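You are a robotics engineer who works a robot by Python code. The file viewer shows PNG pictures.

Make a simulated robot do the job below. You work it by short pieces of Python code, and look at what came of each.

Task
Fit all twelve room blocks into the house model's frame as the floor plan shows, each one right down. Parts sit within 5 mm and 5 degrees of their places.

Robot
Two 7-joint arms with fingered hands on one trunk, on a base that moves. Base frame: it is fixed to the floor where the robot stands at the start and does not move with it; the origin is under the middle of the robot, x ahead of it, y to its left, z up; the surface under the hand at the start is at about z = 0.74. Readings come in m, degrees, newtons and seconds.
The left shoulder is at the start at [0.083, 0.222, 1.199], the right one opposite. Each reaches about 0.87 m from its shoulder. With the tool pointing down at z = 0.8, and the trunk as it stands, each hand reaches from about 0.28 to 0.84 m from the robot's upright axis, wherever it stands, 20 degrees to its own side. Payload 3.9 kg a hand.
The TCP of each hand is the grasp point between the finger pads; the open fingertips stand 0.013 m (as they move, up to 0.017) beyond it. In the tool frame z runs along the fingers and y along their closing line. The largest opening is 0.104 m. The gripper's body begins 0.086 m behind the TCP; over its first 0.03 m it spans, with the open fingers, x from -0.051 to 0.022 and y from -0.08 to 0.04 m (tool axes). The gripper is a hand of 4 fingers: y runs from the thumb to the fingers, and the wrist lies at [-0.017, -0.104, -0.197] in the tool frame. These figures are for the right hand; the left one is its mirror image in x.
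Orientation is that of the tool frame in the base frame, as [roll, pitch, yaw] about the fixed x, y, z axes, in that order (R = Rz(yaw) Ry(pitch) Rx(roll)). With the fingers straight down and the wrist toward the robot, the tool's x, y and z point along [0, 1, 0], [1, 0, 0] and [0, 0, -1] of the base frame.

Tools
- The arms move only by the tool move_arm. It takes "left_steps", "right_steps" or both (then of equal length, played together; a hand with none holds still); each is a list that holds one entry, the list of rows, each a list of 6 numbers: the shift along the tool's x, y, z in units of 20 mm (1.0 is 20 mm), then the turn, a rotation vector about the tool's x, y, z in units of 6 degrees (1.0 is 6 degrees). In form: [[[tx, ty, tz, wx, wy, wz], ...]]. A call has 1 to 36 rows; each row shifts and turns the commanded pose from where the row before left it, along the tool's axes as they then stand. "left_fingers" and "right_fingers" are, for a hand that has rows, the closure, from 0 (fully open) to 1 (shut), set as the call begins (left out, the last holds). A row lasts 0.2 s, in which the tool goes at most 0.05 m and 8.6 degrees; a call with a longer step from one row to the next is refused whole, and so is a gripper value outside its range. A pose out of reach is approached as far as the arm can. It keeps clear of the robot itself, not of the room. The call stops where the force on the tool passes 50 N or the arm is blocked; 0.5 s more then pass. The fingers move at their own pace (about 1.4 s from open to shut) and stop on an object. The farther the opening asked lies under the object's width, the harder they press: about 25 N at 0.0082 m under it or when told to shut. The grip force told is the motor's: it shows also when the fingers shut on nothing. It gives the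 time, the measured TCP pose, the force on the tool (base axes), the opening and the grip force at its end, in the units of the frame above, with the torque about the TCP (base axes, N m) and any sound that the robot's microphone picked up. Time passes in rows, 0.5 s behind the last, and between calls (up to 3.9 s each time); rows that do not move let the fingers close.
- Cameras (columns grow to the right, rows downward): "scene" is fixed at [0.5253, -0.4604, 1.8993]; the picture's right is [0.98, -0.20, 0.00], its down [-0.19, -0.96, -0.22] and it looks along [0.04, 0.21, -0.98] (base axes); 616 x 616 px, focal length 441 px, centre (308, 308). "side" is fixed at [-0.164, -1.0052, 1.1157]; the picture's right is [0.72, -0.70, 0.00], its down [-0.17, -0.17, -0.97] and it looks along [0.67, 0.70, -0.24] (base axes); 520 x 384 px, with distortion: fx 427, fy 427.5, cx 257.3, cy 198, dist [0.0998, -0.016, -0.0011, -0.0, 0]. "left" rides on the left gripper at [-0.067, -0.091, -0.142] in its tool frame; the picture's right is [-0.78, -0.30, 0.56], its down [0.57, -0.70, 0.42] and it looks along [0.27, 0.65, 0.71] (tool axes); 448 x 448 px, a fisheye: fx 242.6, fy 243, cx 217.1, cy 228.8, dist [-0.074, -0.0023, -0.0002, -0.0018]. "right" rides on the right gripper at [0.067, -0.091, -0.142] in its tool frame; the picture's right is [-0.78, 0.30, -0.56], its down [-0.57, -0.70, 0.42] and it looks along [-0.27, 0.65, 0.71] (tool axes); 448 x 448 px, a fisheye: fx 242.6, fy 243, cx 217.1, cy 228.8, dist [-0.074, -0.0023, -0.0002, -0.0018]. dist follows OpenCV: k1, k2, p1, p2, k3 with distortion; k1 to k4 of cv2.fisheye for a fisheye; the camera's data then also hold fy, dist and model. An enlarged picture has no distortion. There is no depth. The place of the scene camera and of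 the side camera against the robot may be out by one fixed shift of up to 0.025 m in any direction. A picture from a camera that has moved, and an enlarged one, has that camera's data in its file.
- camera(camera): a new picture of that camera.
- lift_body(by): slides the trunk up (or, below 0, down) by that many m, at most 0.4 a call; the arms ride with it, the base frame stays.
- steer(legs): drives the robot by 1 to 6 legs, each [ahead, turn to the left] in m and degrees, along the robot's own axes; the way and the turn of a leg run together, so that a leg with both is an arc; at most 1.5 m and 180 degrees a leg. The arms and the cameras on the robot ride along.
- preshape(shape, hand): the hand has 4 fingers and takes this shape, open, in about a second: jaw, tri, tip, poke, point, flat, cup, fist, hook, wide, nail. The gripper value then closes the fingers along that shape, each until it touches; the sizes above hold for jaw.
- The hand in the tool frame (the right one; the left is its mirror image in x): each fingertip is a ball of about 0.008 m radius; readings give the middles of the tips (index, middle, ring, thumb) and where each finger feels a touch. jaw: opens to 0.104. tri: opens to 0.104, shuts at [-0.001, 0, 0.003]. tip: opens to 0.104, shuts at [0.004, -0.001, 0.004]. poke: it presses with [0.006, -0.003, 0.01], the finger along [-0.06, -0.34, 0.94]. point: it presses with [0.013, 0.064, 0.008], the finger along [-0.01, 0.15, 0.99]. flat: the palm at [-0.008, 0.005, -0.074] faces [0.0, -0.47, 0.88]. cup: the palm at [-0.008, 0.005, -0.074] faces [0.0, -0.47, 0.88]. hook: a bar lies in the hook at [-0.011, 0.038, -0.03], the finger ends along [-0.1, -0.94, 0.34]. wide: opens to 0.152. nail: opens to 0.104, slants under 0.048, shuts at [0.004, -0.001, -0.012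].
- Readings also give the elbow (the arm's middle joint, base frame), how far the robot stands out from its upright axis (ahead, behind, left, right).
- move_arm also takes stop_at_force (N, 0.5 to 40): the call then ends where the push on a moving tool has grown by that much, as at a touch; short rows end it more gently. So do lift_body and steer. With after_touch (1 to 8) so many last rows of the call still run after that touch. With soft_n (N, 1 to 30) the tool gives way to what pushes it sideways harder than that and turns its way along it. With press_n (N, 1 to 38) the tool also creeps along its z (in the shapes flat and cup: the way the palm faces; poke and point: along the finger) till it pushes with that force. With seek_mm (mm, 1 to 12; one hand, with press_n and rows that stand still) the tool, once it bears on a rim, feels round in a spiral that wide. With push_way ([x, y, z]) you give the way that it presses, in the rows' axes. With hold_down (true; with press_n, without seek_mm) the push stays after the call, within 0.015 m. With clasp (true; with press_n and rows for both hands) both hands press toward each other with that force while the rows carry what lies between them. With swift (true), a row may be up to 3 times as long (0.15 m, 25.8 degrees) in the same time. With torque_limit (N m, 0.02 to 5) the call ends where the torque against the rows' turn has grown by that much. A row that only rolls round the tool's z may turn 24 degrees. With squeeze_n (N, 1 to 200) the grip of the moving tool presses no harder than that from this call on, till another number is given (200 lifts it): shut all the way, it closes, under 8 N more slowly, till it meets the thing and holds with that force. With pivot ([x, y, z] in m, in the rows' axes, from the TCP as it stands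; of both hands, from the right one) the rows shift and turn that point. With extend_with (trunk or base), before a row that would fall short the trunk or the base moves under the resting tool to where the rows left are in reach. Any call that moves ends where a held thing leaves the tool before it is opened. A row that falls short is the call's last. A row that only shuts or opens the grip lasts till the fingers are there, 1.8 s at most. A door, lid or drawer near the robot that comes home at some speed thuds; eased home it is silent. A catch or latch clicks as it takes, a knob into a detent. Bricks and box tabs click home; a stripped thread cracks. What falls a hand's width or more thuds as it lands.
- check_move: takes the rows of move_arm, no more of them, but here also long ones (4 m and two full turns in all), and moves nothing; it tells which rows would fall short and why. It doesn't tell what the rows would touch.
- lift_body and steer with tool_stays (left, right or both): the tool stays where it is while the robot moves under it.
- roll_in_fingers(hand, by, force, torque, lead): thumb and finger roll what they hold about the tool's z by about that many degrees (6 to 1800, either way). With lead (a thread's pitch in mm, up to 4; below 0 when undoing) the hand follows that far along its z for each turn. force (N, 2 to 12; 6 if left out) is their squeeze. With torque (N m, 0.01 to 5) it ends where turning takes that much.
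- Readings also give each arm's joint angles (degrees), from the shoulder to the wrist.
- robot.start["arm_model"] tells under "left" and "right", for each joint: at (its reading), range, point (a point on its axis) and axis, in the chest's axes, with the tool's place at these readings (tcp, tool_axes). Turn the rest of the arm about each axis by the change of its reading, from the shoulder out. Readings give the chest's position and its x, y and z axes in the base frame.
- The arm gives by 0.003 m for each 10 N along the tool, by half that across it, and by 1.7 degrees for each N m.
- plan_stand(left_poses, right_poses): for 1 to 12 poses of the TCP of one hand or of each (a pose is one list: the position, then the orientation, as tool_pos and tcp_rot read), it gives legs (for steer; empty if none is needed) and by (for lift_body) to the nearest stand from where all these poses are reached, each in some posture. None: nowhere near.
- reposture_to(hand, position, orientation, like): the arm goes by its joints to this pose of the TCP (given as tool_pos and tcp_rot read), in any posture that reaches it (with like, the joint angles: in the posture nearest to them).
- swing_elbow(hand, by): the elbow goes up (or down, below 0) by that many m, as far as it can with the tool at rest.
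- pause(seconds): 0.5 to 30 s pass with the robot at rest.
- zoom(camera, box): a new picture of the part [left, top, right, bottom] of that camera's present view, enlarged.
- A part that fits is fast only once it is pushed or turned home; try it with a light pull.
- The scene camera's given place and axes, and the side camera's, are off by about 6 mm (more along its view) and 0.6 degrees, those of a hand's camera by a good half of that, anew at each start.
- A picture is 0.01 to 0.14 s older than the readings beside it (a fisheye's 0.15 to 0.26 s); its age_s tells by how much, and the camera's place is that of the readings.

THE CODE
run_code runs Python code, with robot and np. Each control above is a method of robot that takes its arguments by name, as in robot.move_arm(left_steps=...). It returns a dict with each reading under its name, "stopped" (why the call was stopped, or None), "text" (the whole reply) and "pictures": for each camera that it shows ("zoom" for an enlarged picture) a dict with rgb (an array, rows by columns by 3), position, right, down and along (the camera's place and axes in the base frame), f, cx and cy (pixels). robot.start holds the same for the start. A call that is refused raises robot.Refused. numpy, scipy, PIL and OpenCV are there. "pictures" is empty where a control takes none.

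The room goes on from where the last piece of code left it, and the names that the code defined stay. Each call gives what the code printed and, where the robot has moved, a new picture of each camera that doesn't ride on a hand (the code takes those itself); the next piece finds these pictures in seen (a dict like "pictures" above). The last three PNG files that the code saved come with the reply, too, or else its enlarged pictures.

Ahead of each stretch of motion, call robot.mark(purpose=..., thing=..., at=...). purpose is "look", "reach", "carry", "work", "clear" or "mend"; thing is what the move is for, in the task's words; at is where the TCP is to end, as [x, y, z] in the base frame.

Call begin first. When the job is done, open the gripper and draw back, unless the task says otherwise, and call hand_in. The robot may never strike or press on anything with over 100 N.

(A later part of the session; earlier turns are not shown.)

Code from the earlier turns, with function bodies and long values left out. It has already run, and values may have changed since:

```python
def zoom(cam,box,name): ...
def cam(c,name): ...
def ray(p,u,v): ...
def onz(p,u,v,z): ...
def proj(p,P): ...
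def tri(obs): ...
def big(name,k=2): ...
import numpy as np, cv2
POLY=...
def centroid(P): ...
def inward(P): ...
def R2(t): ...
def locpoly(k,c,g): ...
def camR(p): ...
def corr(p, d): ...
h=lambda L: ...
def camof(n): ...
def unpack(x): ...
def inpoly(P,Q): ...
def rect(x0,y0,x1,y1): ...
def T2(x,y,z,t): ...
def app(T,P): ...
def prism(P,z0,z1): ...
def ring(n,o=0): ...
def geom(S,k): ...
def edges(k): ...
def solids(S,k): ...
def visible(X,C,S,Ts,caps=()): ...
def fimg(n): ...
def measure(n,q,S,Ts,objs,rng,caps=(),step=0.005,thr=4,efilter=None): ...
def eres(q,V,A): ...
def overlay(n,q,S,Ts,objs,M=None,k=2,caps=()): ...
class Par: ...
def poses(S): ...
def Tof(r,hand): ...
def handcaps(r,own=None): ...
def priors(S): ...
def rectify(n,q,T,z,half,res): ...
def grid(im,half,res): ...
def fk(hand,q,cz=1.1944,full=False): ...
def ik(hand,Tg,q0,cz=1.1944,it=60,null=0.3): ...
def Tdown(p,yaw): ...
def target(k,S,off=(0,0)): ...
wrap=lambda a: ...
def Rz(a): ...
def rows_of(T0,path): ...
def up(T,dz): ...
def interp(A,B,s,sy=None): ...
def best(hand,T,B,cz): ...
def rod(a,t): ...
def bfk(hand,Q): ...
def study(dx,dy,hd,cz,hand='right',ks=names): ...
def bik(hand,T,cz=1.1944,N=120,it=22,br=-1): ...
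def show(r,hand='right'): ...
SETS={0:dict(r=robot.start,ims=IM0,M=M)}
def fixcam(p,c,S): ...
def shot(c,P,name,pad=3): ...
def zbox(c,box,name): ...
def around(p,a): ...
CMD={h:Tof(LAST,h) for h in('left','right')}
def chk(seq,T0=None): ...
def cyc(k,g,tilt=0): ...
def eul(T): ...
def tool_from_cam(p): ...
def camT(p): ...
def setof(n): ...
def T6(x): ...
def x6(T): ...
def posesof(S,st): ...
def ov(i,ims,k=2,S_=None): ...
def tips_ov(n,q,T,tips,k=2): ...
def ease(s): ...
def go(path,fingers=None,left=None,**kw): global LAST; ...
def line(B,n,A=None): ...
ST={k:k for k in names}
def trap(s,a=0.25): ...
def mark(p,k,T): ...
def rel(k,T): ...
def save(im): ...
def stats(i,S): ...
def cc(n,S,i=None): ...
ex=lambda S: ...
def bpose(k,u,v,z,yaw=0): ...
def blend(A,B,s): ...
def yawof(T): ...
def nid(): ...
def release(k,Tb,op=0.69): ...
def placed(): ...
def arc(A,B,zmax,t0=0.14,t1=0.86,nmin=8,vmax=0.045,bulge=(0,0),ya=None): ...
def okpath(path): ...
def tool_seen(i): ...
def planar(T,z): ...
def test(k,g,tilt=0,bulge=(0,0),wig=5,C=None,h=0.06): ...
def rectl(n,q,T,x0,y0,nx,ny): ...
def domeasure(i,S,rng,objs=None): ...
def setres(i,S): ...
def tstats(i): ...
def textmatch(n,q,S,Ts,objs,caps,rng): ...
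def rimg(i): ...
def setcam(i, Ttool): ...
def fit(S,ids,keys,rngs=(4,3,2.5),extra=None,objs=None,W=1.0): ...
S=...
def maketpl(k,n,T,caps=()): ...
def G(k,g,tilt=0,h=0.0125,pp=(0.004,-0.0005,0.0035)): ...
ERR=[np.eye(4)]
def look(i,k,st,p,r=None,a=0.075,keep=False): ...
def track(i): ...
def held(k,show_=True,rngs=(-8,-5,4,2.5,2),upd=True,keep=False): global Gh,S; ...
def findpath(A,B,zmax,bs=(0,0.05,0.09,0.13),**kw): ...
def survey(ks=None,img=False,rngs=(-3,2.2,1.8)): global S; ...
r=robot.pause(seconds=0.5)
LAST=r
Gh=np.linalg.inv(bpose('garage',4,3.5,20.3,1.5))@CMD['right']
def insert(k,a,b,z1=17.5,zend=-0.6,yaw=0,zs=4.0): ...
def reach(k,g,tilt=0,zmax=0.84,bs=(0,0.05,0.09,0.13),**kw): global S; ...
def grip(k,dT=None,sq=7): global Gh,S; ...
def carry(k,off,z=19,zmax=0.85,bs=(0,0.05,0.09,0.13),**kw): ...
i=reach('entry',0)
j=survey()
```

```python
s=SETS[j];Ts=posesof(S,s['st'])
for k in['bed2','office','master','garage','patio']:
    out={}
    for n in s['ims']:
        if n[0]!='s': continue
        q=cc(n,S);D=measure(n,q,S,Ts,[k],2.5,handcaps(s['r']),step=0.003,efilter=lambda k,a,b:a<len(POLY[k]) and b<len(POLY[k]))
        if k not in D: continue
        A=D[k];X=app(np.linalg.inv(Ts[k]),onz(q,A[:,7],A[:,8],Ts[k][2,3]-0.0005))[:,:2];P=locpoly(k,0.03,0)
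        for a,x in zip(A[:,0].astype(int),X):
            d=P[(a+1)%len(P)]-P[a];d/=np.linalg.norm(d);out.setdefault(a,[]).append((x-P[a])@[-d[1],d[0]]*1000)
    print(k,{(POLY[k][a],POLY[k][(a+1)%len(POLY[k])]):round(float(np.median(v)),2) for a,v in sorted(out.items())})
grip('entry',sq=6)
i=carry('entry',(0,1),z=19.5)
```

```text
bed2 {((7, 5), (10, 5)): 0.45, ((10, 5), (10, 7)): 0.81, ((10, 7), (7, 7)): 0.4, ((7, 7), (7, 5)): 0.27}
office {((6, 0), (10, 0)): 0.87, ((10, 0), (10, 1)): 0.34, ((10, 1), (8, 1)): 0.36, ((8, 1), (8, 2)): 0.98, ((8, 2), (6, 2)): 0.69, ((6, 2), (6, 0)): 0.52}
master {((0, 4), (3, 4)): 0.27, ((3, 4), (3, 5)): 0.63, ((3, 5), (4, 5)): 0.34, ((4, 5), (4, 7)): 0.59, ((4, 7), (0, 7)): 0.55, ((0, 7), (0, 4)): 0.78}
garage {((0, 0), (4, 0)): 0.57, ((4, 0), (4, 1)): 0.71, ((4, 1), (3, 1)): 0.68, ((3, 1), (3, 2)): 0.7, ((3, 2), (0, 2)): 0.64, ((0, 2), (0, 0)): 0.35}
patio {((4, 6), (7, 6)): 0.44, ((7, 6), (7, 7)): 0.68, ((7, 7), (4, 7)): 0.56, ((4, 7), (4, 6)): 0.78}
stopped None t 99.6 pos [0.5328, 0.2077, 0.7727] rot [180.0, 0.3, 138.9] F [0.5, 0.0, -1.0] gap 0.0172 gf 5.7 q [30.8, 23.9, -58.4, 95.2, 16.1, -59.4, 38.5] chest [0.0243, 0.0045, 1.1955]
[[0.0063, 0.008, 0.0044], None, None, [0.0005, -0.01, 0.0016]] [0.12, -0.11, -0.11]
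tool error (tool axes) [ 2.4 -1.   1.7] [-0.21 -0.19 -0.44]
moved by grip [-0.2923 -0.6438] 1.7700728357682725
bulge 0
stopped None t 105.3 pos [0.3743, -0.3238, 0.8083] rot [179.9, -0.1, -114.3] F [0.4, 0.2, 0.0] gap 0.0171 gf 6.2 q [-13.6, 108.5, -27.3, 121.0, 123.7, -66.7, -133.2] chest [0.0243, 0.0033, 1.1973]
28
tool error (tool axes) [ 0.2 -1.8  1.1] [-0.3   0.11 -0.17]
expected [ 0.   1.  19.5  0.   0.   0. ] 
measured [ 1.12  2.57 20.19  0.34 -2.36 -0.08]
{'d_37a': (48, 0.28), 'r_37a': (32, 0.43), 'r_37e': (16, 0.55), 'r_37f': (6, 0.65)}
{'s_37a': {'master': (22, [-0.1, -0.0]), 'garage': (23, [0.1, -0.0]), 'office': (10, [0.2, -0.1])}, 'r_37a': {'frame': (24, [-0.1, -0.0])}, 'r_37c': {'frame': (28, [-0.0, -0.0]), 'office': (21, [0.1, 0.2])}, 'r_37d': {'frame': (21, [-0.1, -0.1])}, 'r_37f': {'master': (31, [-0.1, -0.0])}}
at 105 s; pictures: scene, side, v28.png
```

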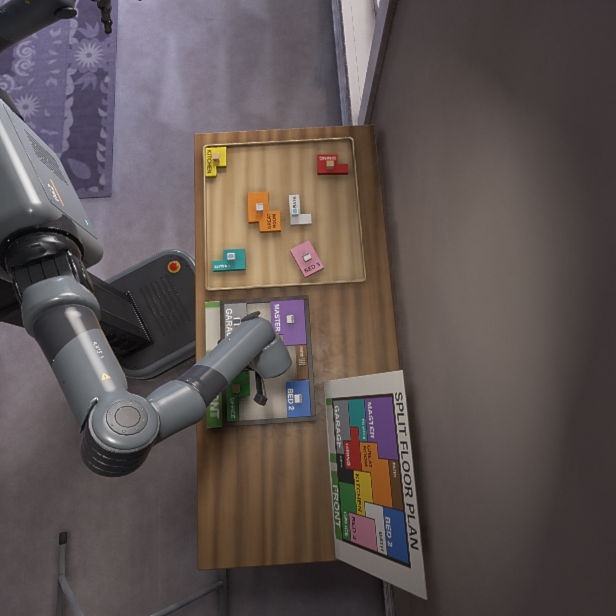

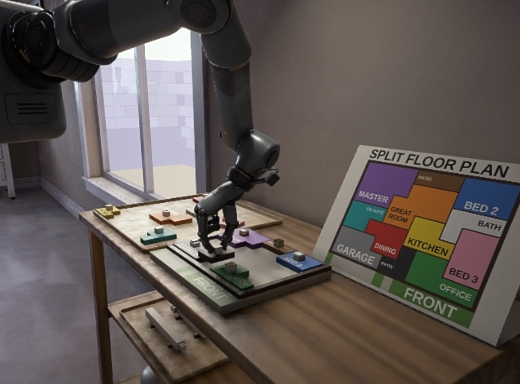

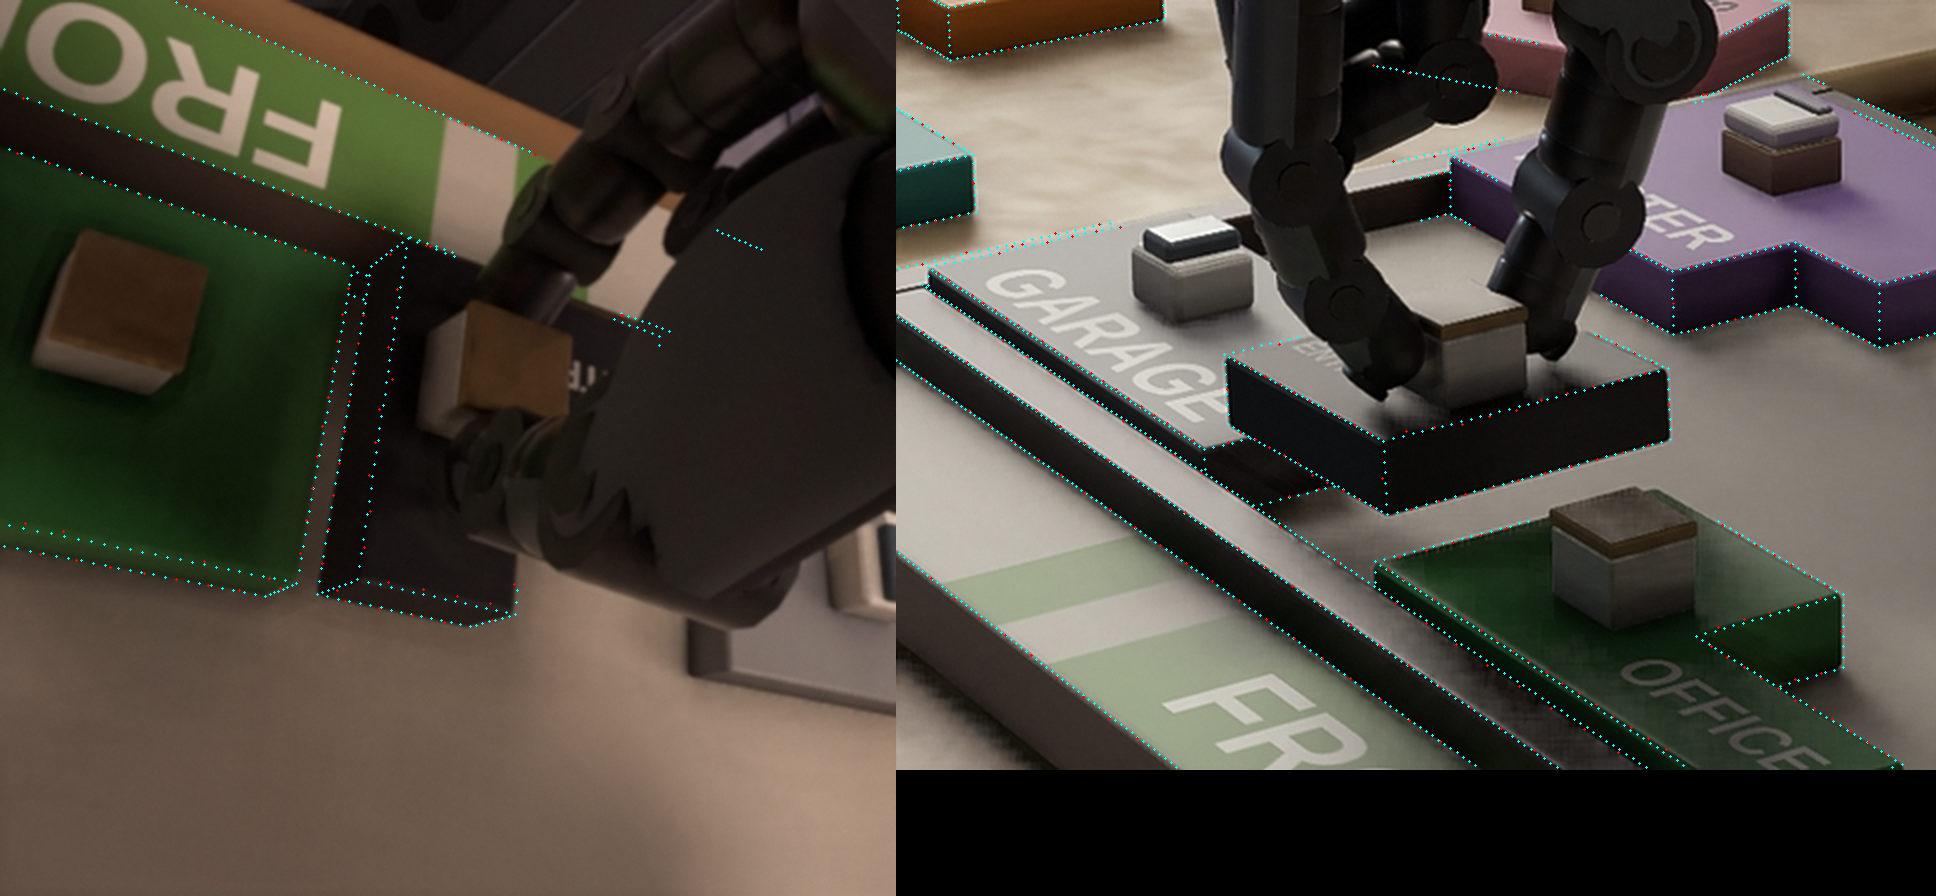

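```python
i=insert('entry',(0,1.5),(1.2,-0.5),z1=18)
```

```text
stopped None t 107.7 pos [0.3708, -0.3245, 0.7884] rot [178.8, 1.9, -114.3] F [1.1, -0.3, 0.5] gap 0.0171 gf 6.3 q [-13.9, 104.1, -28.5, 118.5, 121.6, -66.9, -135.4] chest [0.0243, 0.0034, 1.1973]
tool error (tool axes) [ 0.5 -1.5  0.3] [-0.21  0.16 -0.17]
expected [ 1.2 -0.5 -0.6  0.   0.   0. ] 
measured [ 3.2  -0.85  0.41 -0.05  0.85  0.58]
{'d_38a': (20, 0.06), 'r_38a': (8, 0.77), 'r_38e': (6, 0.9), 'r_38f': (5, 0.83)}
{'s_38a': {'master': (22, [0.0, 0.0]), 'garage': (27, [0.1, -0.0]), 'office': (8, [0.2, -0.1])}, 'r_38a': {'frame': (18, [-0.1, -0.0])}, 'r_38c': {'frame': (19, [-0.0, -0.0]), 'office': (21, [0.0, 0.2])}, 'r_38d': {'frame': (23, [-0.1, -0.1])}, 'r_38f': {'master': (31, [-0.0, -0.0])}}
at 108 s; pictures: scene, side, v29.png
```

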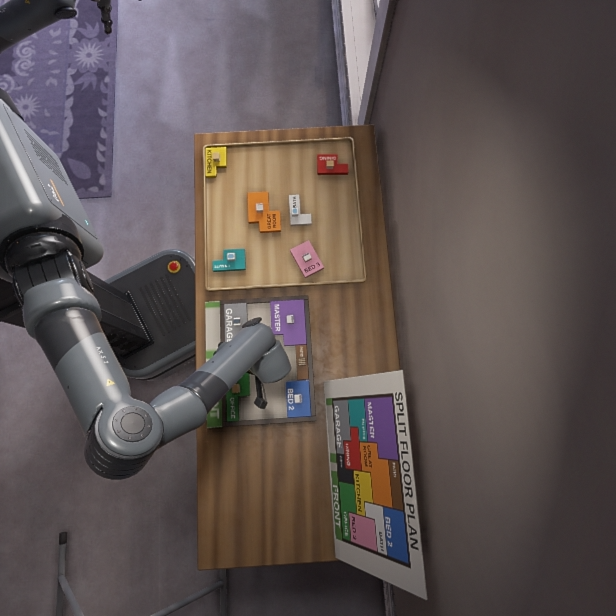

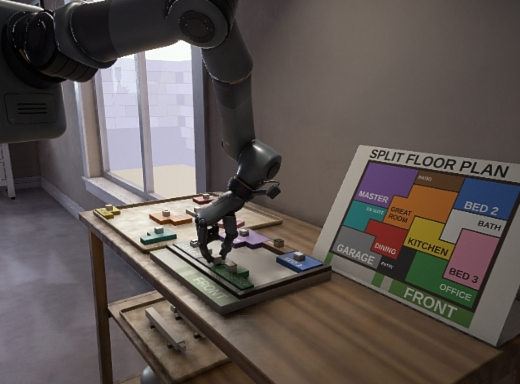

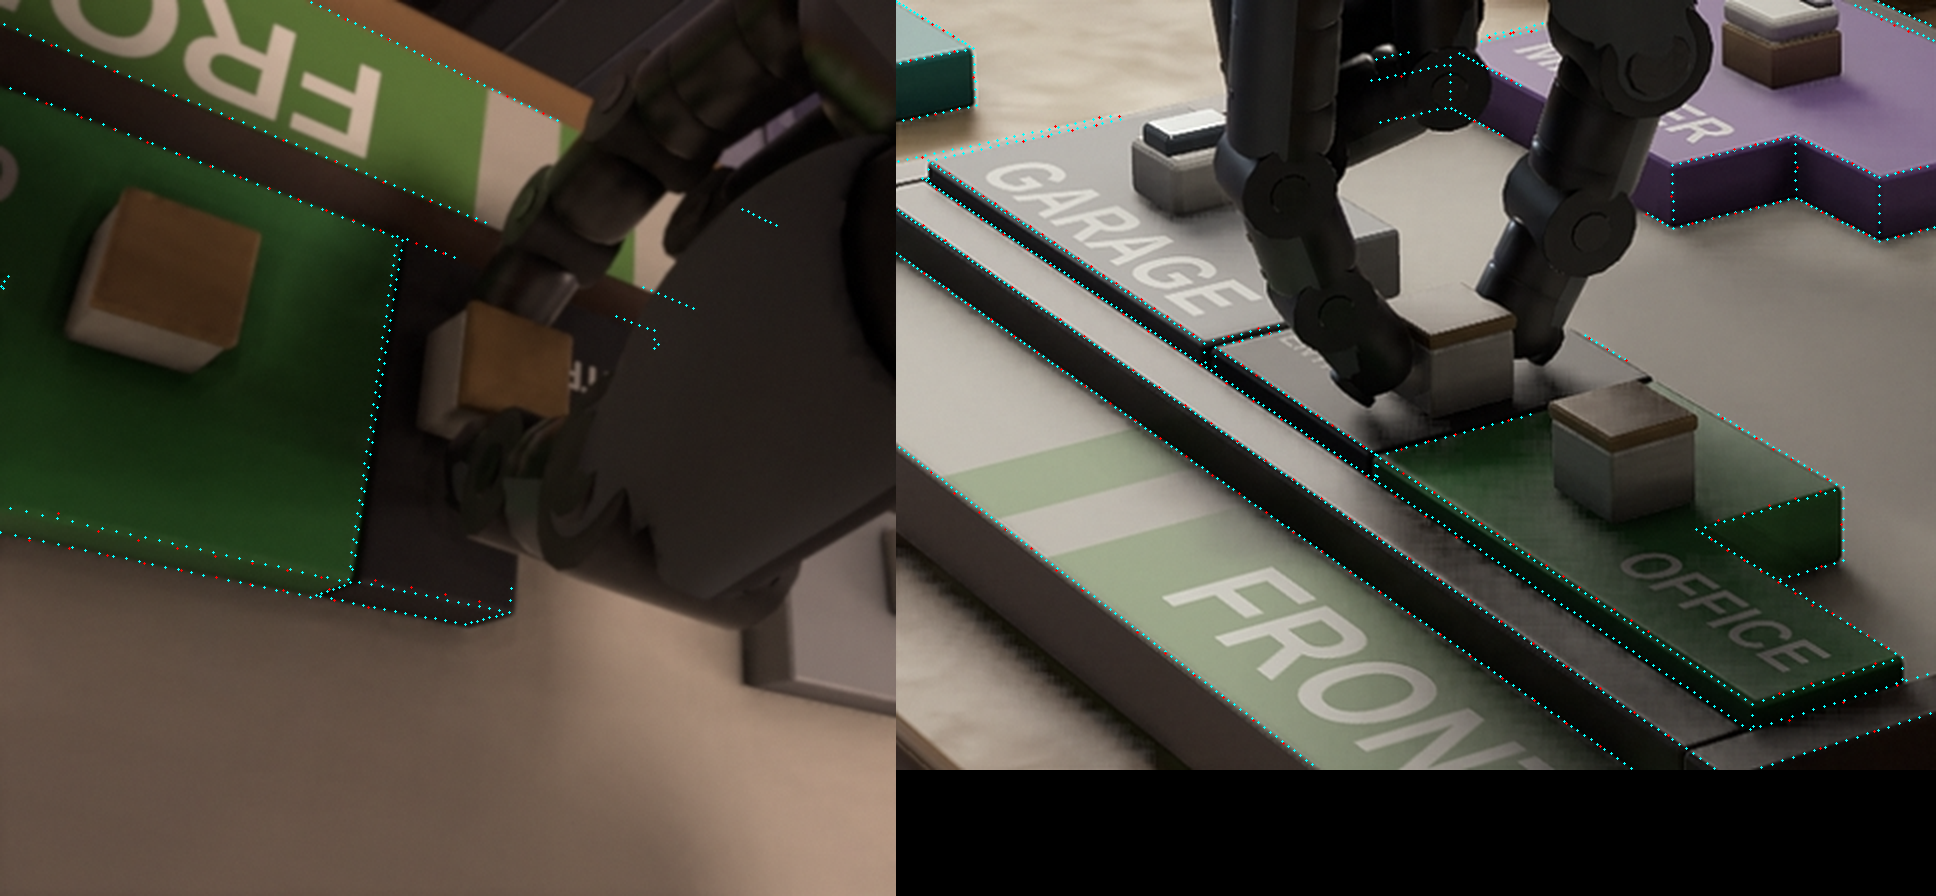

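```python
release('entry',bpose('entry',1.3,-0.4,0))
test('ensuite',0);test('ensuite',0,bulge=(0.05,0))
i=reach('ensuite',0)
j=survey()
save(ov(i,[f'r_{i}a',f'd_{i}a']))
```

```text
stopped None t 109.8 pos [0.3715, -0.3237, 0.8191] rot [179.0, 1.9, -114.3] F [-0.6, -0.7, -0.1] gap 0.0349 gf 0.0 q [-14.2, 112.0, -27.3, 121.1, 129.1, -65.3, -138.0] chest [0.0242, 0.0035, 1.1972]
ensuite 0 0 (0, 0) 157 247 [5, 6, 7, 12, 13, 14, 15] : row 5, 6, 7, 8, 13, 14, 15 (row 5: joint 2, 5 at its end (1 is at the shoulder); short by 0.024 m and 7.0 degrees; another posture of the arm reache
ensuite 0 0 (0.05, 0) 157 247 [5, 6, 7, 12, 13, 14, 15] : row 5, 6, 7, 8, 13, 14, 15 (row 5: joint 2, 5 at its end (1 is at the shoulder); short by 0.024 m and 7.0 degrees; another posture of the arm reache
right hand would fall short: row 13, 14, 16, 17, 18, 19 (row 13: joint 2, 5 at its end (1 is at the shoulder); short by 0.007 m and 2.0 degrees; another posture of the arm reaches the last pose; with extend_with the robot looks for a place from which the rows are in reach)
bulge 0.05
stopped None t 114.2 pos [0.408, -0.0345, 0.7747] rot [-179.9, -0.1, 157.6] F [0.2, -0.1, 0.1] gap 0.0344 gf 0.0 q [-22.6, 41.2, -25.7, 135.8, 32.2, -58.0, -13.4] chest [0.0242, 0.0034, 1.1969]
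20 cmd [ 0.4086 -0.0351  0.774 ] None
tool error (tool axes) [ 1.4  0.  -0.7] [ 0.11  0.11 -0.47]
frame change mm/deg [-0.01 -0.   -0.02] -0.001
   master [-0.88  1.27 -0.05] label pts 62
   patio [-0.74  1.2  -0.39] label pts 36
   bed2 [1.29 1.04 0.09] label pts 40
   garage [-0.75 -0.44  0.03] label pts 102
   entry [ 1.04 -0.45 -0.25] label pts 36
   office [ 0.75 -0.36 -0.03] label pts 42
at 114 s; pictures: scene, side, v30.png
```

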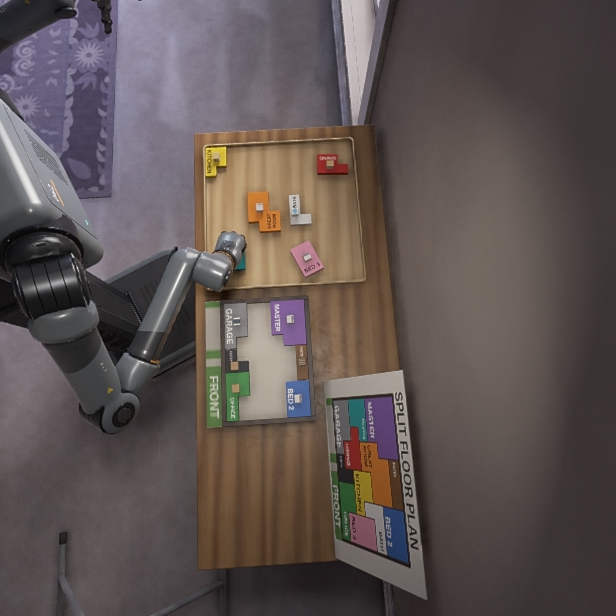

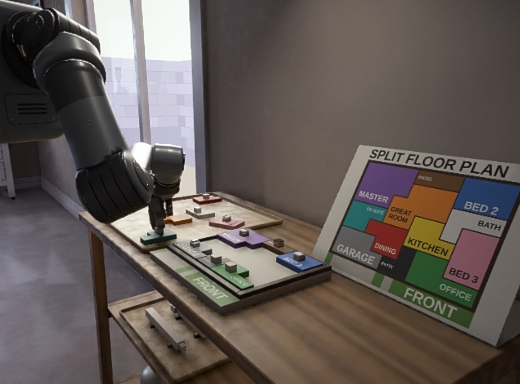

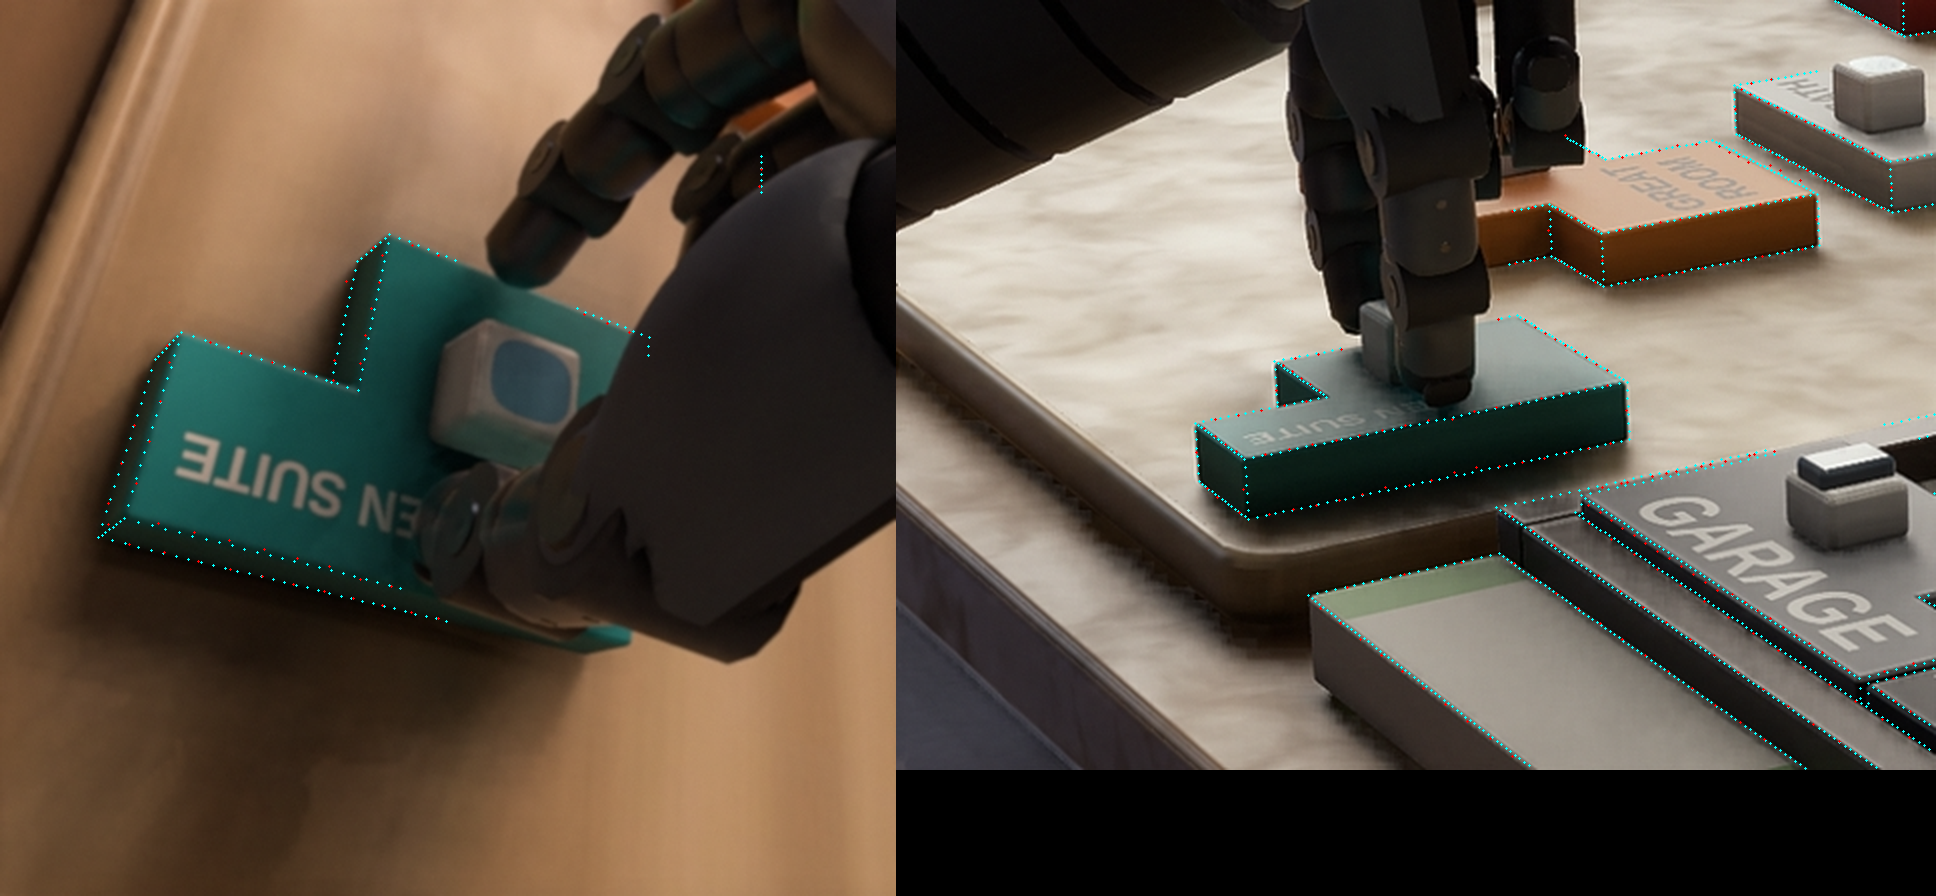

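```python
grip('ensuite',sq=7)
i=carry('ensuite',(1.5,0.4),z=20,zmax=0.84,t0=0.16,t1=0.86)
```

```text
stopped None t 115.9 pos [0.408, -0.0345, 0.775] rot [-179.9, -0.1, 157.6] F [-0.2, -0.1, 0.1] gap 0.0143 gf 7.1 q [-22.6, 41.2, -25.7, 135.9, 32.2, -58.0, -13.4] chest [0.0241, 0.0034, 1.1969]
[[0.0061, 0.008, 0.004], None, None, [0.0003, -0.0087, 0.0034]] [-0.05, 0.09, 0.11]
tool error (tool axes) [1.2 0.2 0.5] [ 0.2   0.22 -0.46]
moved by grip [-0.9823 -0.9724] 1.5486126542424028
bulge 0
stopped None t 120.9 pos [0.4496, -0.212, 0.8091] rot [-179.7, -0.4, -114.3] F [0.1, -0.4, -0.2] gap 0.0142 gf 7.3 q [-2.1, 66.2, -13.7, 115.4, 96.5, -99.2, -107.6] chest [0.0243, 0.0034, 1.1975]
24
tool error (tool axes) [ 0.4 -0.7  1.3] [ 0.22  0.27 -0.11]
expected [ 1.5  0.4 20.   0.   0.   0. ] 
measured [ 2.85  1.28 19.39  0.41 -1.36 -0.87]
{'d_42a': (59, 0.24), 'r_42a': (58, 0.47), 'r_42c': (25, 0.49), 'r_42e': (32, 0.45), 'r_42f': (14, 0.32)}
{'s_42a': {'patio': (9, [-0.0, 0.0]), 'bed3': (6, [-0.4, -0.1]), 'garage': (7, [0.1, 0.1])}, 'r_42a': {'master': (31, [-0.1, 0.1]), 'ensuite': (16, [-0.1, 0.0]), 'garage': (18, [-0.0, 0.1])}, 'r_42c': {'master': (14, [0.1, -0.1]), 'ensuite': (7, [0.0, -0.0]), 'garage': (12, [0.1, -0.0])}, 'r_42d': {'garage': (30, [-0.0, -0.0])}, 'r_42e': {'master': (31, [-0.1, 0.0]), 'ensuite': (7, [0.0, 0.1])}, 'r_42f': {'master': (11, [-0.1, 0.2]), 'great': (16, [-0.1, 0.0]), 'bed3': (17, [0.1, -0.2])}}
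at 121 s; pictures: scene, side, v31.png
```

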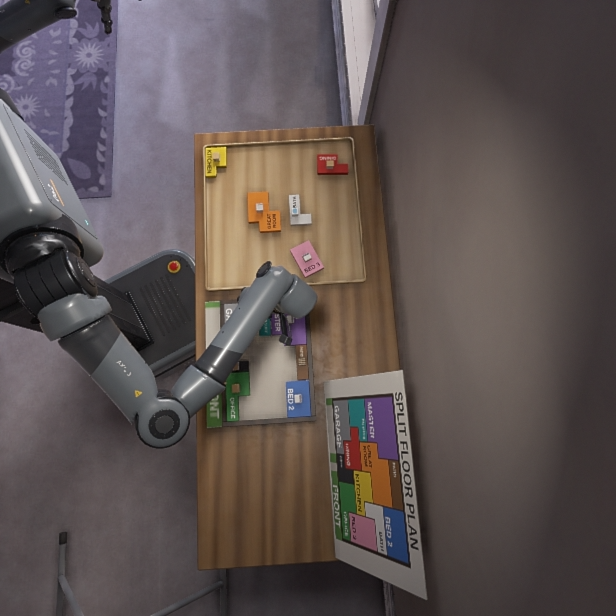

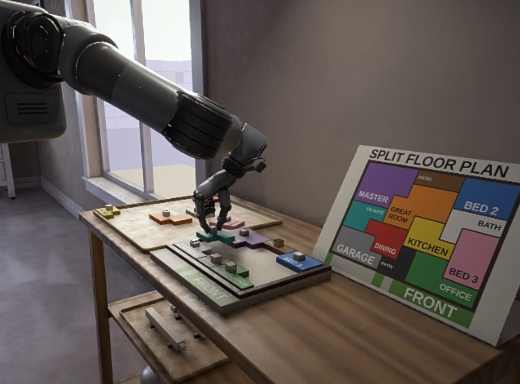

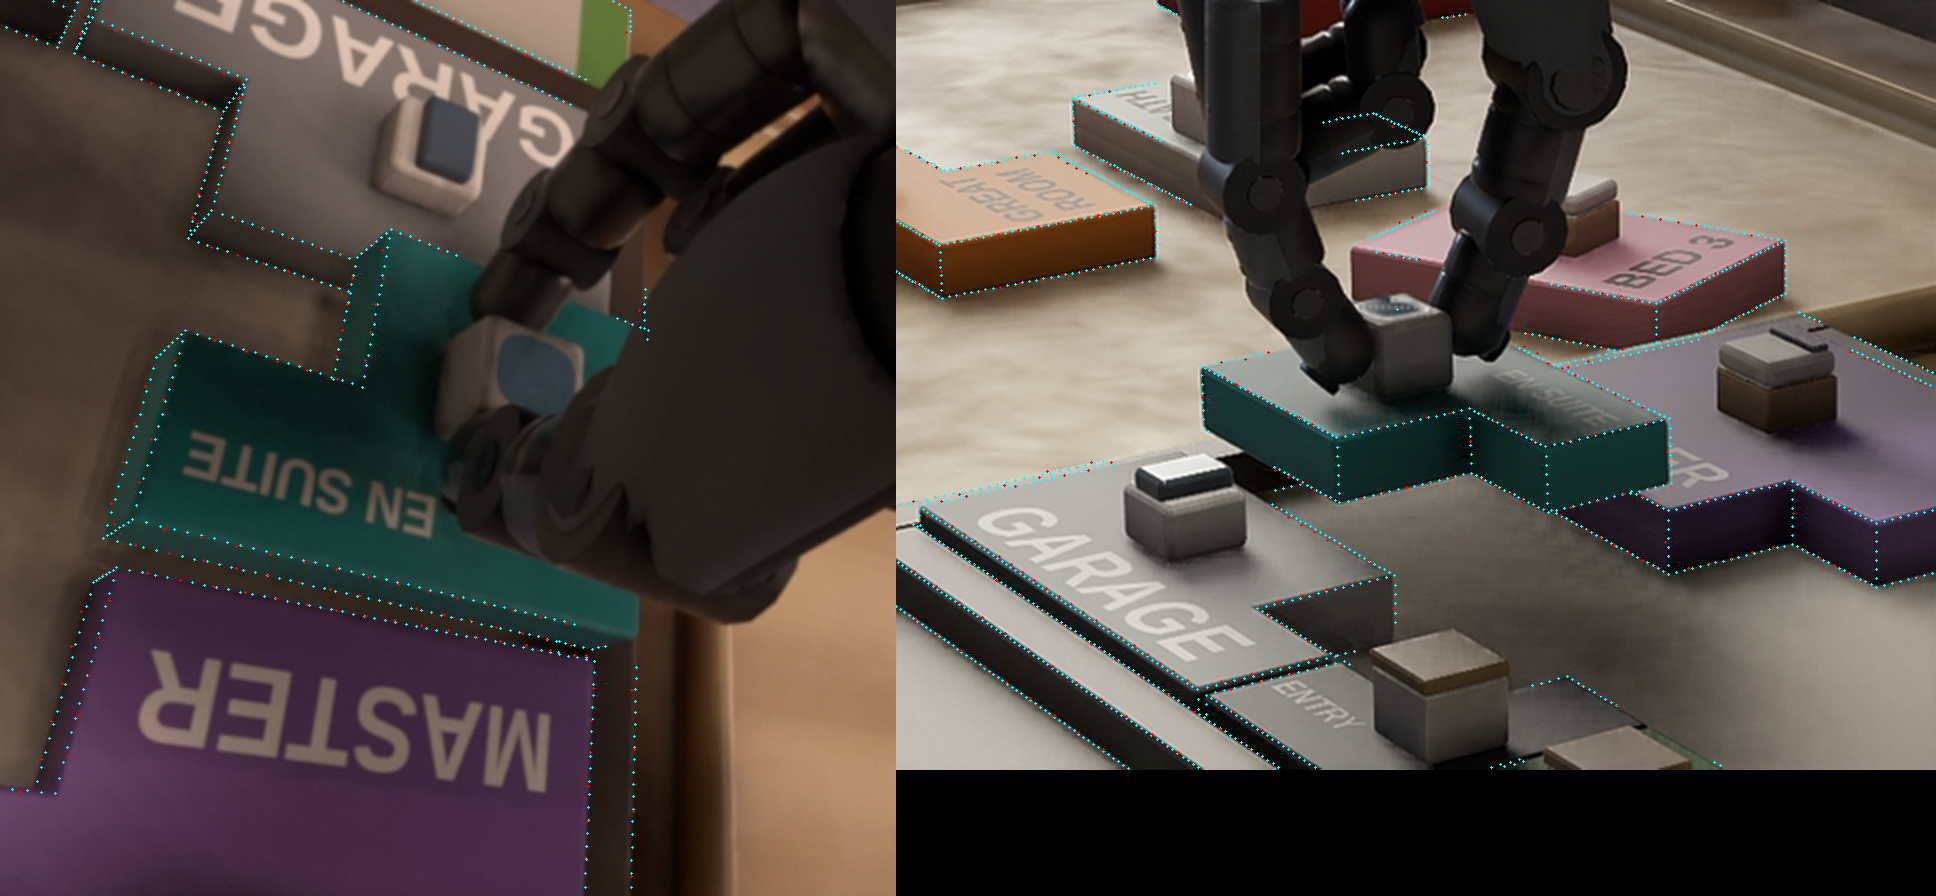

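```python
i=insert('ensuite',(1.3,0.4),(-0.8,1.6),z1=17.8)
```

```text
stopped None t 123.3 pos [0.4501, -0.2094, 0.7899] rot [179.1, 0.9, -113.2] F [-0.1, -0.2, -0.3] gap 0.0142 gf 6.9 q [-1.1, 64.1, -16.2, 112.5, 95.0, -98.6, -110.7] chest [0.0242, 0.0033, 1.1975]
tool error (tool axes) [ 0.3 -0.3  0.9] [-0.08  0.3  -0.27]
expected [-0.8  1.6 -0.6  0.   0.   0. ] 
measured [-0.96  1.05 -0.3  -0.6  -0.3   0.14]
{'d_43a': (44, 0.25), 'r_43a': (39, 0.42), 'r_43c': (17, 0.47), 'r_43e': (17, 0.38), 'r_43f': (7, 0.22)}
{'s_43a': {'patio': (9, [-0.1, 0.0]), 'bed3': (7, [-0.5, -0.1]), 'garage': (13, [0.1, 0.1])}, 'r_43a': {'master': (31, [-0.2, 0.0]), 'ensuite': (16, [-0.0, 0.0]), 'garage': (4, [-0.1, 0.1])}, 'r_43c': {'master': (12, [0.1, -0.1]), 'ensuite': (7, [0.1, 0.0])}, 'r_43d': {'garage': (24, [0.0, -0.0])}, 'r_43e': {'master': (31, [-0.1, 0.1]), 'ensuite': (5, [-0.0, 0.0])}, 'r_43f': {'master': (13, [-0.1, 0.3]), 'great': (14, [-0.1, -0.0]), 'bed3': (13, [0.2, -0.3])}}
at 123 s; pictures: scene, side, v32.png
```

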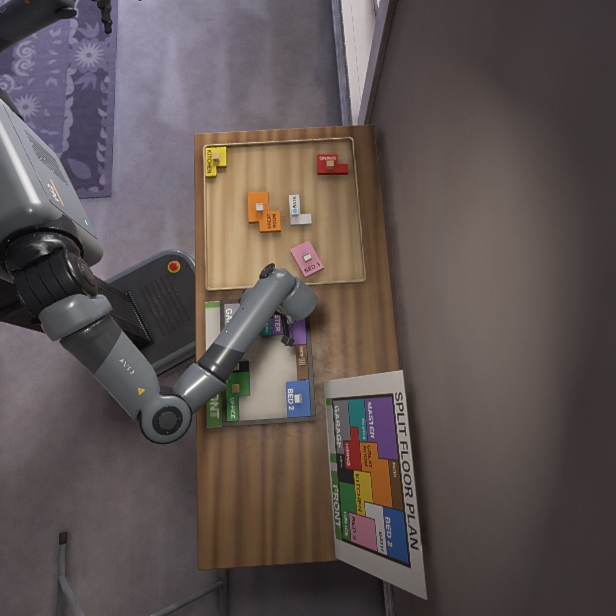

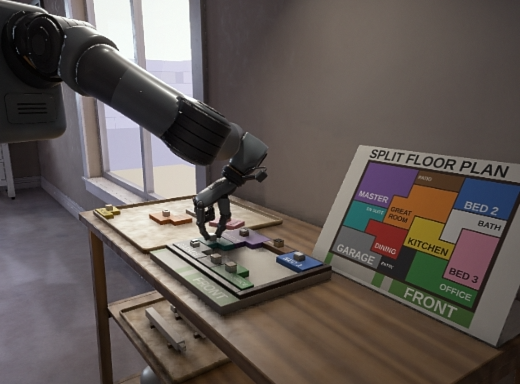

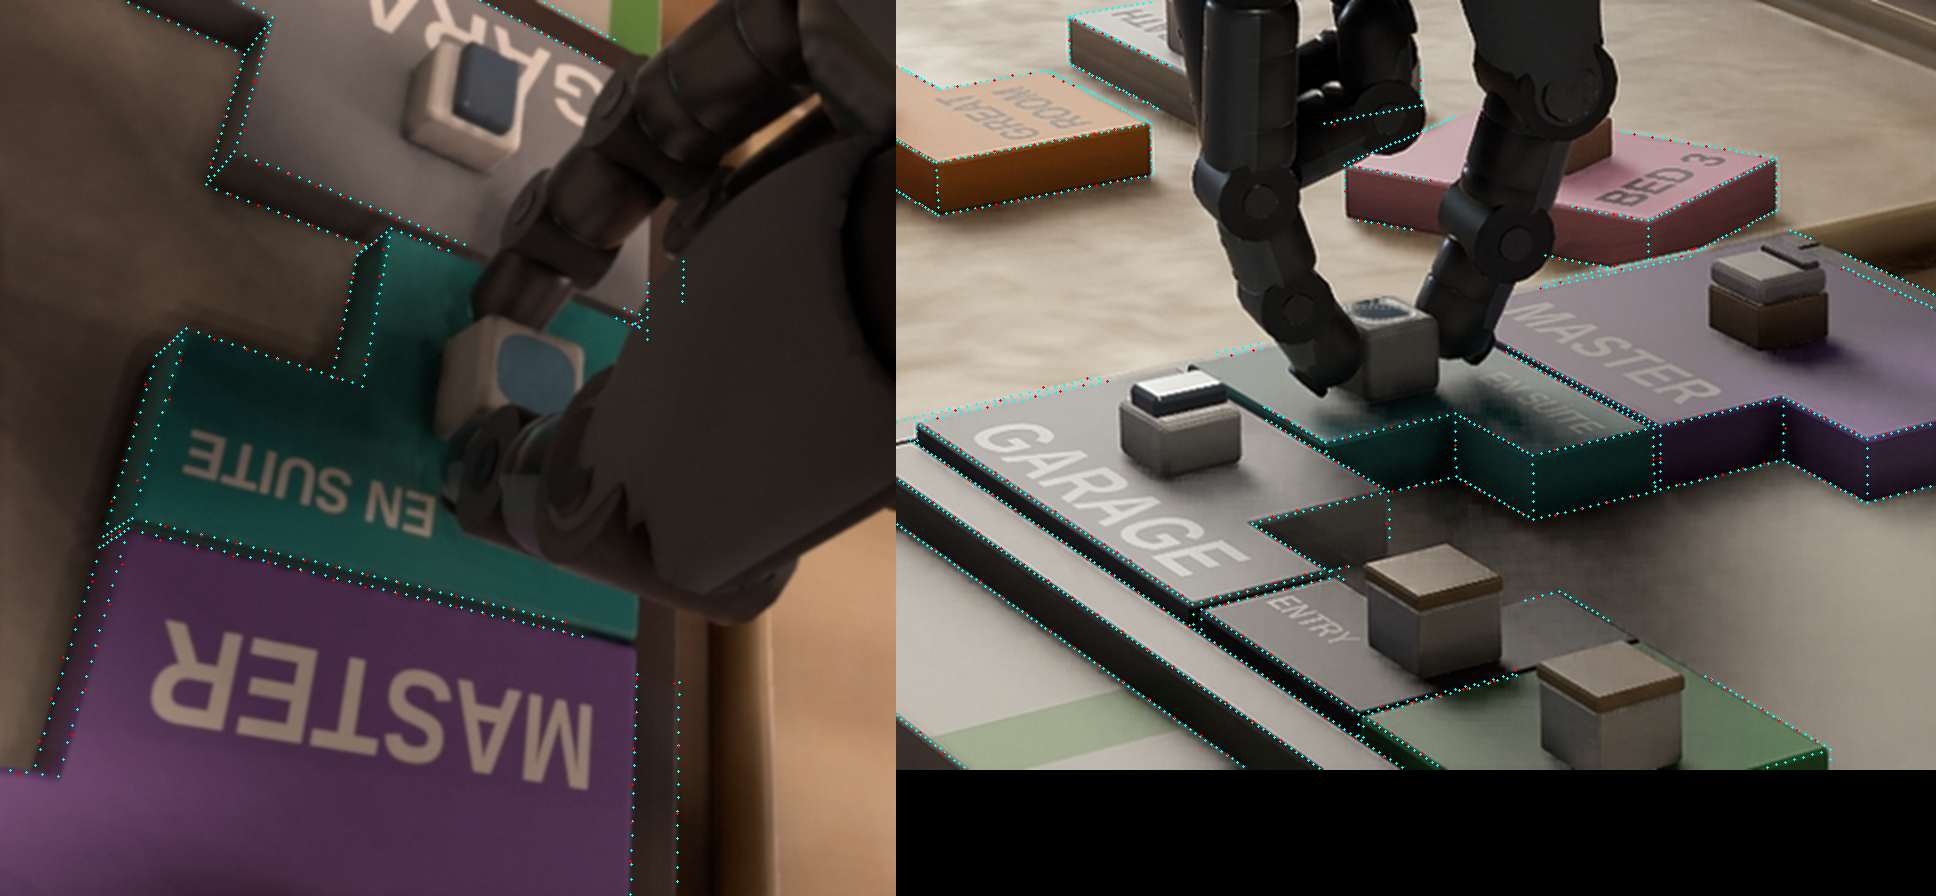

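```python
release('ensuite',T6(S[f'h{i}']),op=0.71)
for g in(2,1):
    for b in(0,0.06): test('bed3',g,bulge=(b,0))
```

```text
stopped None t 125.6 pos [0.4501, -0.2085, 0.8203] rot [179.3, 1.0, -113.2] F [-0.1, -0.6, -0.3] gap 0.029 gf 0.0 q [-1.7, 66.5, -12.5, 115.7, 98.7, -100.4, -108.3] chest [0.0242, 0.0034, 1.1974]
bed3 2 0 (0, 0) 182 67 [4, 5, 6, 12, 13, 14, 15] every row is in reach
bed3 2 0 (0.06, 0) 182 67 [4, 5, 6, 12, 13, 14, 15] every row is in reach
bed3 1 0 (0, 0) 93 -22 [8, 9, 10, 16, 17, 18, 19] every row is in reach
bed3 1 0 (0.06, 0) 93 -22 [8, 9, 10, 16, 17, 18, 19] every row is in reach
at 126 s; pictures: scene, side
```

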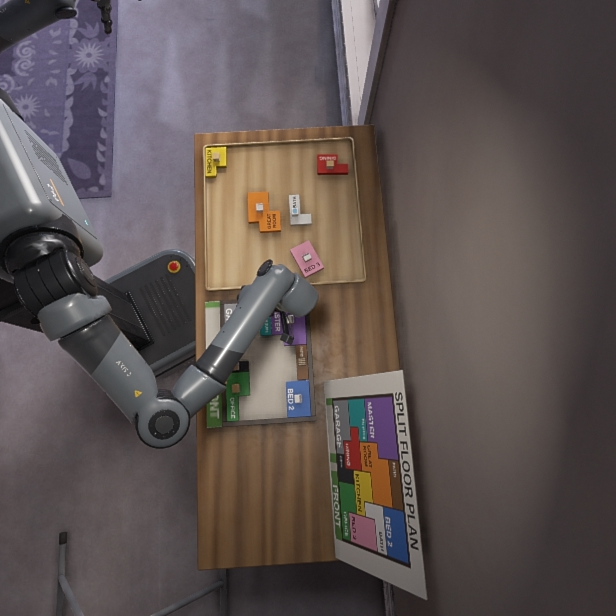

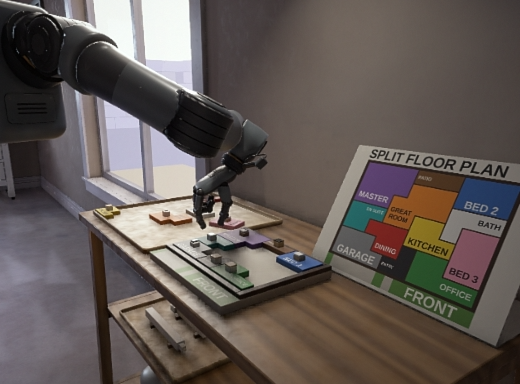

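```python
i=reach('bed3',2,zmax=0.835)
j=survey()
e=x6(ERR[0]);assert abs(e[:3]).max()<0.003 and LAST['right_contact_force'][2]<2.5
grip('bed3',sq=7)
i=carry('bed3',(0.3,1.5),z=20)
```

```text
bulge 0
stopped None t 128.8 pos [0.612, -0.0734, 0.7741] rot [-179.7, -0.1, -178.0] F [-0.6, 0.6, -0.3] gap 0.0337 gf 0.0 q [16.5, 46.5, -21.5, 93.5, 79.3, -70.0, -56.6] chest [0.0242, 0.0034, 1.1975]
15 cmd [ 0.6121 -0.0739  0.774 ] None
tool error (tool axes) [ 0.4  0.7 -1. ] [ 0.19  0.11 -0.12]
frame change mm/deg [-0.03  0.01  0.02] 0.016
   master [-0.76  1.43 -0.21] label pts 18
   patio [-0.71  1.22 -0.41] label pts 36
   bed2 [1.32 1.04 0.07] label pts 40
   ensuite [-1.22  0.57  0.36] label pts 0
   garage [-0.9  -0.34  0.19] label pts 15
   entry [ 1.92 -0.34 -0.05] label pts 0
   office [ 0.71 -0.39  0.01] label pts 42
stopped None t 130.3 pos [0.612, -0.0734, 0.7743] rot [-179.7, 0.0, -178.0] F [0.7, 0.2, 0.6] gap 0.0109 gf 6.9 q [16.5, 46.5, -21.4, 93.6, 79.2, -70.0, -56.6] chest [0.0243, 0.0034, 1.1975]
[[0.0057, 0.0055, 0.0041], None, None, [0.0013, -0.011, 0.0022]] [-0.01, 0.07, 0.09]
tool error (tool axes) [0.2 0.8 1.1] [ 0.23  0.08 -0.13]
moved by grip [ 0.2871 -0.4697] 1.7480942738677243
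bulge 0
stopped None t 136.3 pos [0.4079, -0.4456, 0.8105] rot [179.6, 0.0, 65.9] F [-0.5, 0.3, -0.7] gap 0.0121 gf 7.3 q [-51.3, 17.3, 26.8, 131.1, 21.4, -55.2, 26.3] chest [0.0242, 0.0033, 1.1975]
29
tool error (tool axes) [0.5 1.3 0. ] [-0.22  0.03 -0.42]
expected [ 0.3  1.5 20.   0.   0.   0. ] 
measured [-0.04  2.67 21.04 -0.8  -0.17  0.45]
{'s_47a': (30, 0.5), 'd_47a': (66, 0.51), 'r_47a': (62, 0.46), 'r_47c': (28, 0.48), 'r_47d': (11, 0.19), 'r_47e': (30, 0.55), 'r_47f': (13, 0.18)}
{'s_47a': {'bed2': (17, [-0.0, -0.1]), 'entry': (4, [0.1, 2.1])}, 'r_47a': {'bed2': (14, [-0.1, 0.0]), 'bed3': (19, [-0.1, 0.1]), 'office': (18, [-0.1, -0.0])}, 'r_47c': {'office': (5, [0.1, -0.3])}, 'r_47d': {'bed2': (17, [-0.1, -0.0])}, 'r_47e': {'frame': (10, [0.3, 0.1]), 'bed3': (19, [0.0, 0.0]), 'office': (21, [-0.0, -0.0])}, 'r_47f': {'bed3': (13, [0.0, 0.0]), 'office': (8, [-0.1, 0.2])}}
at 136 s; pictures: scene, side, v33.png
```

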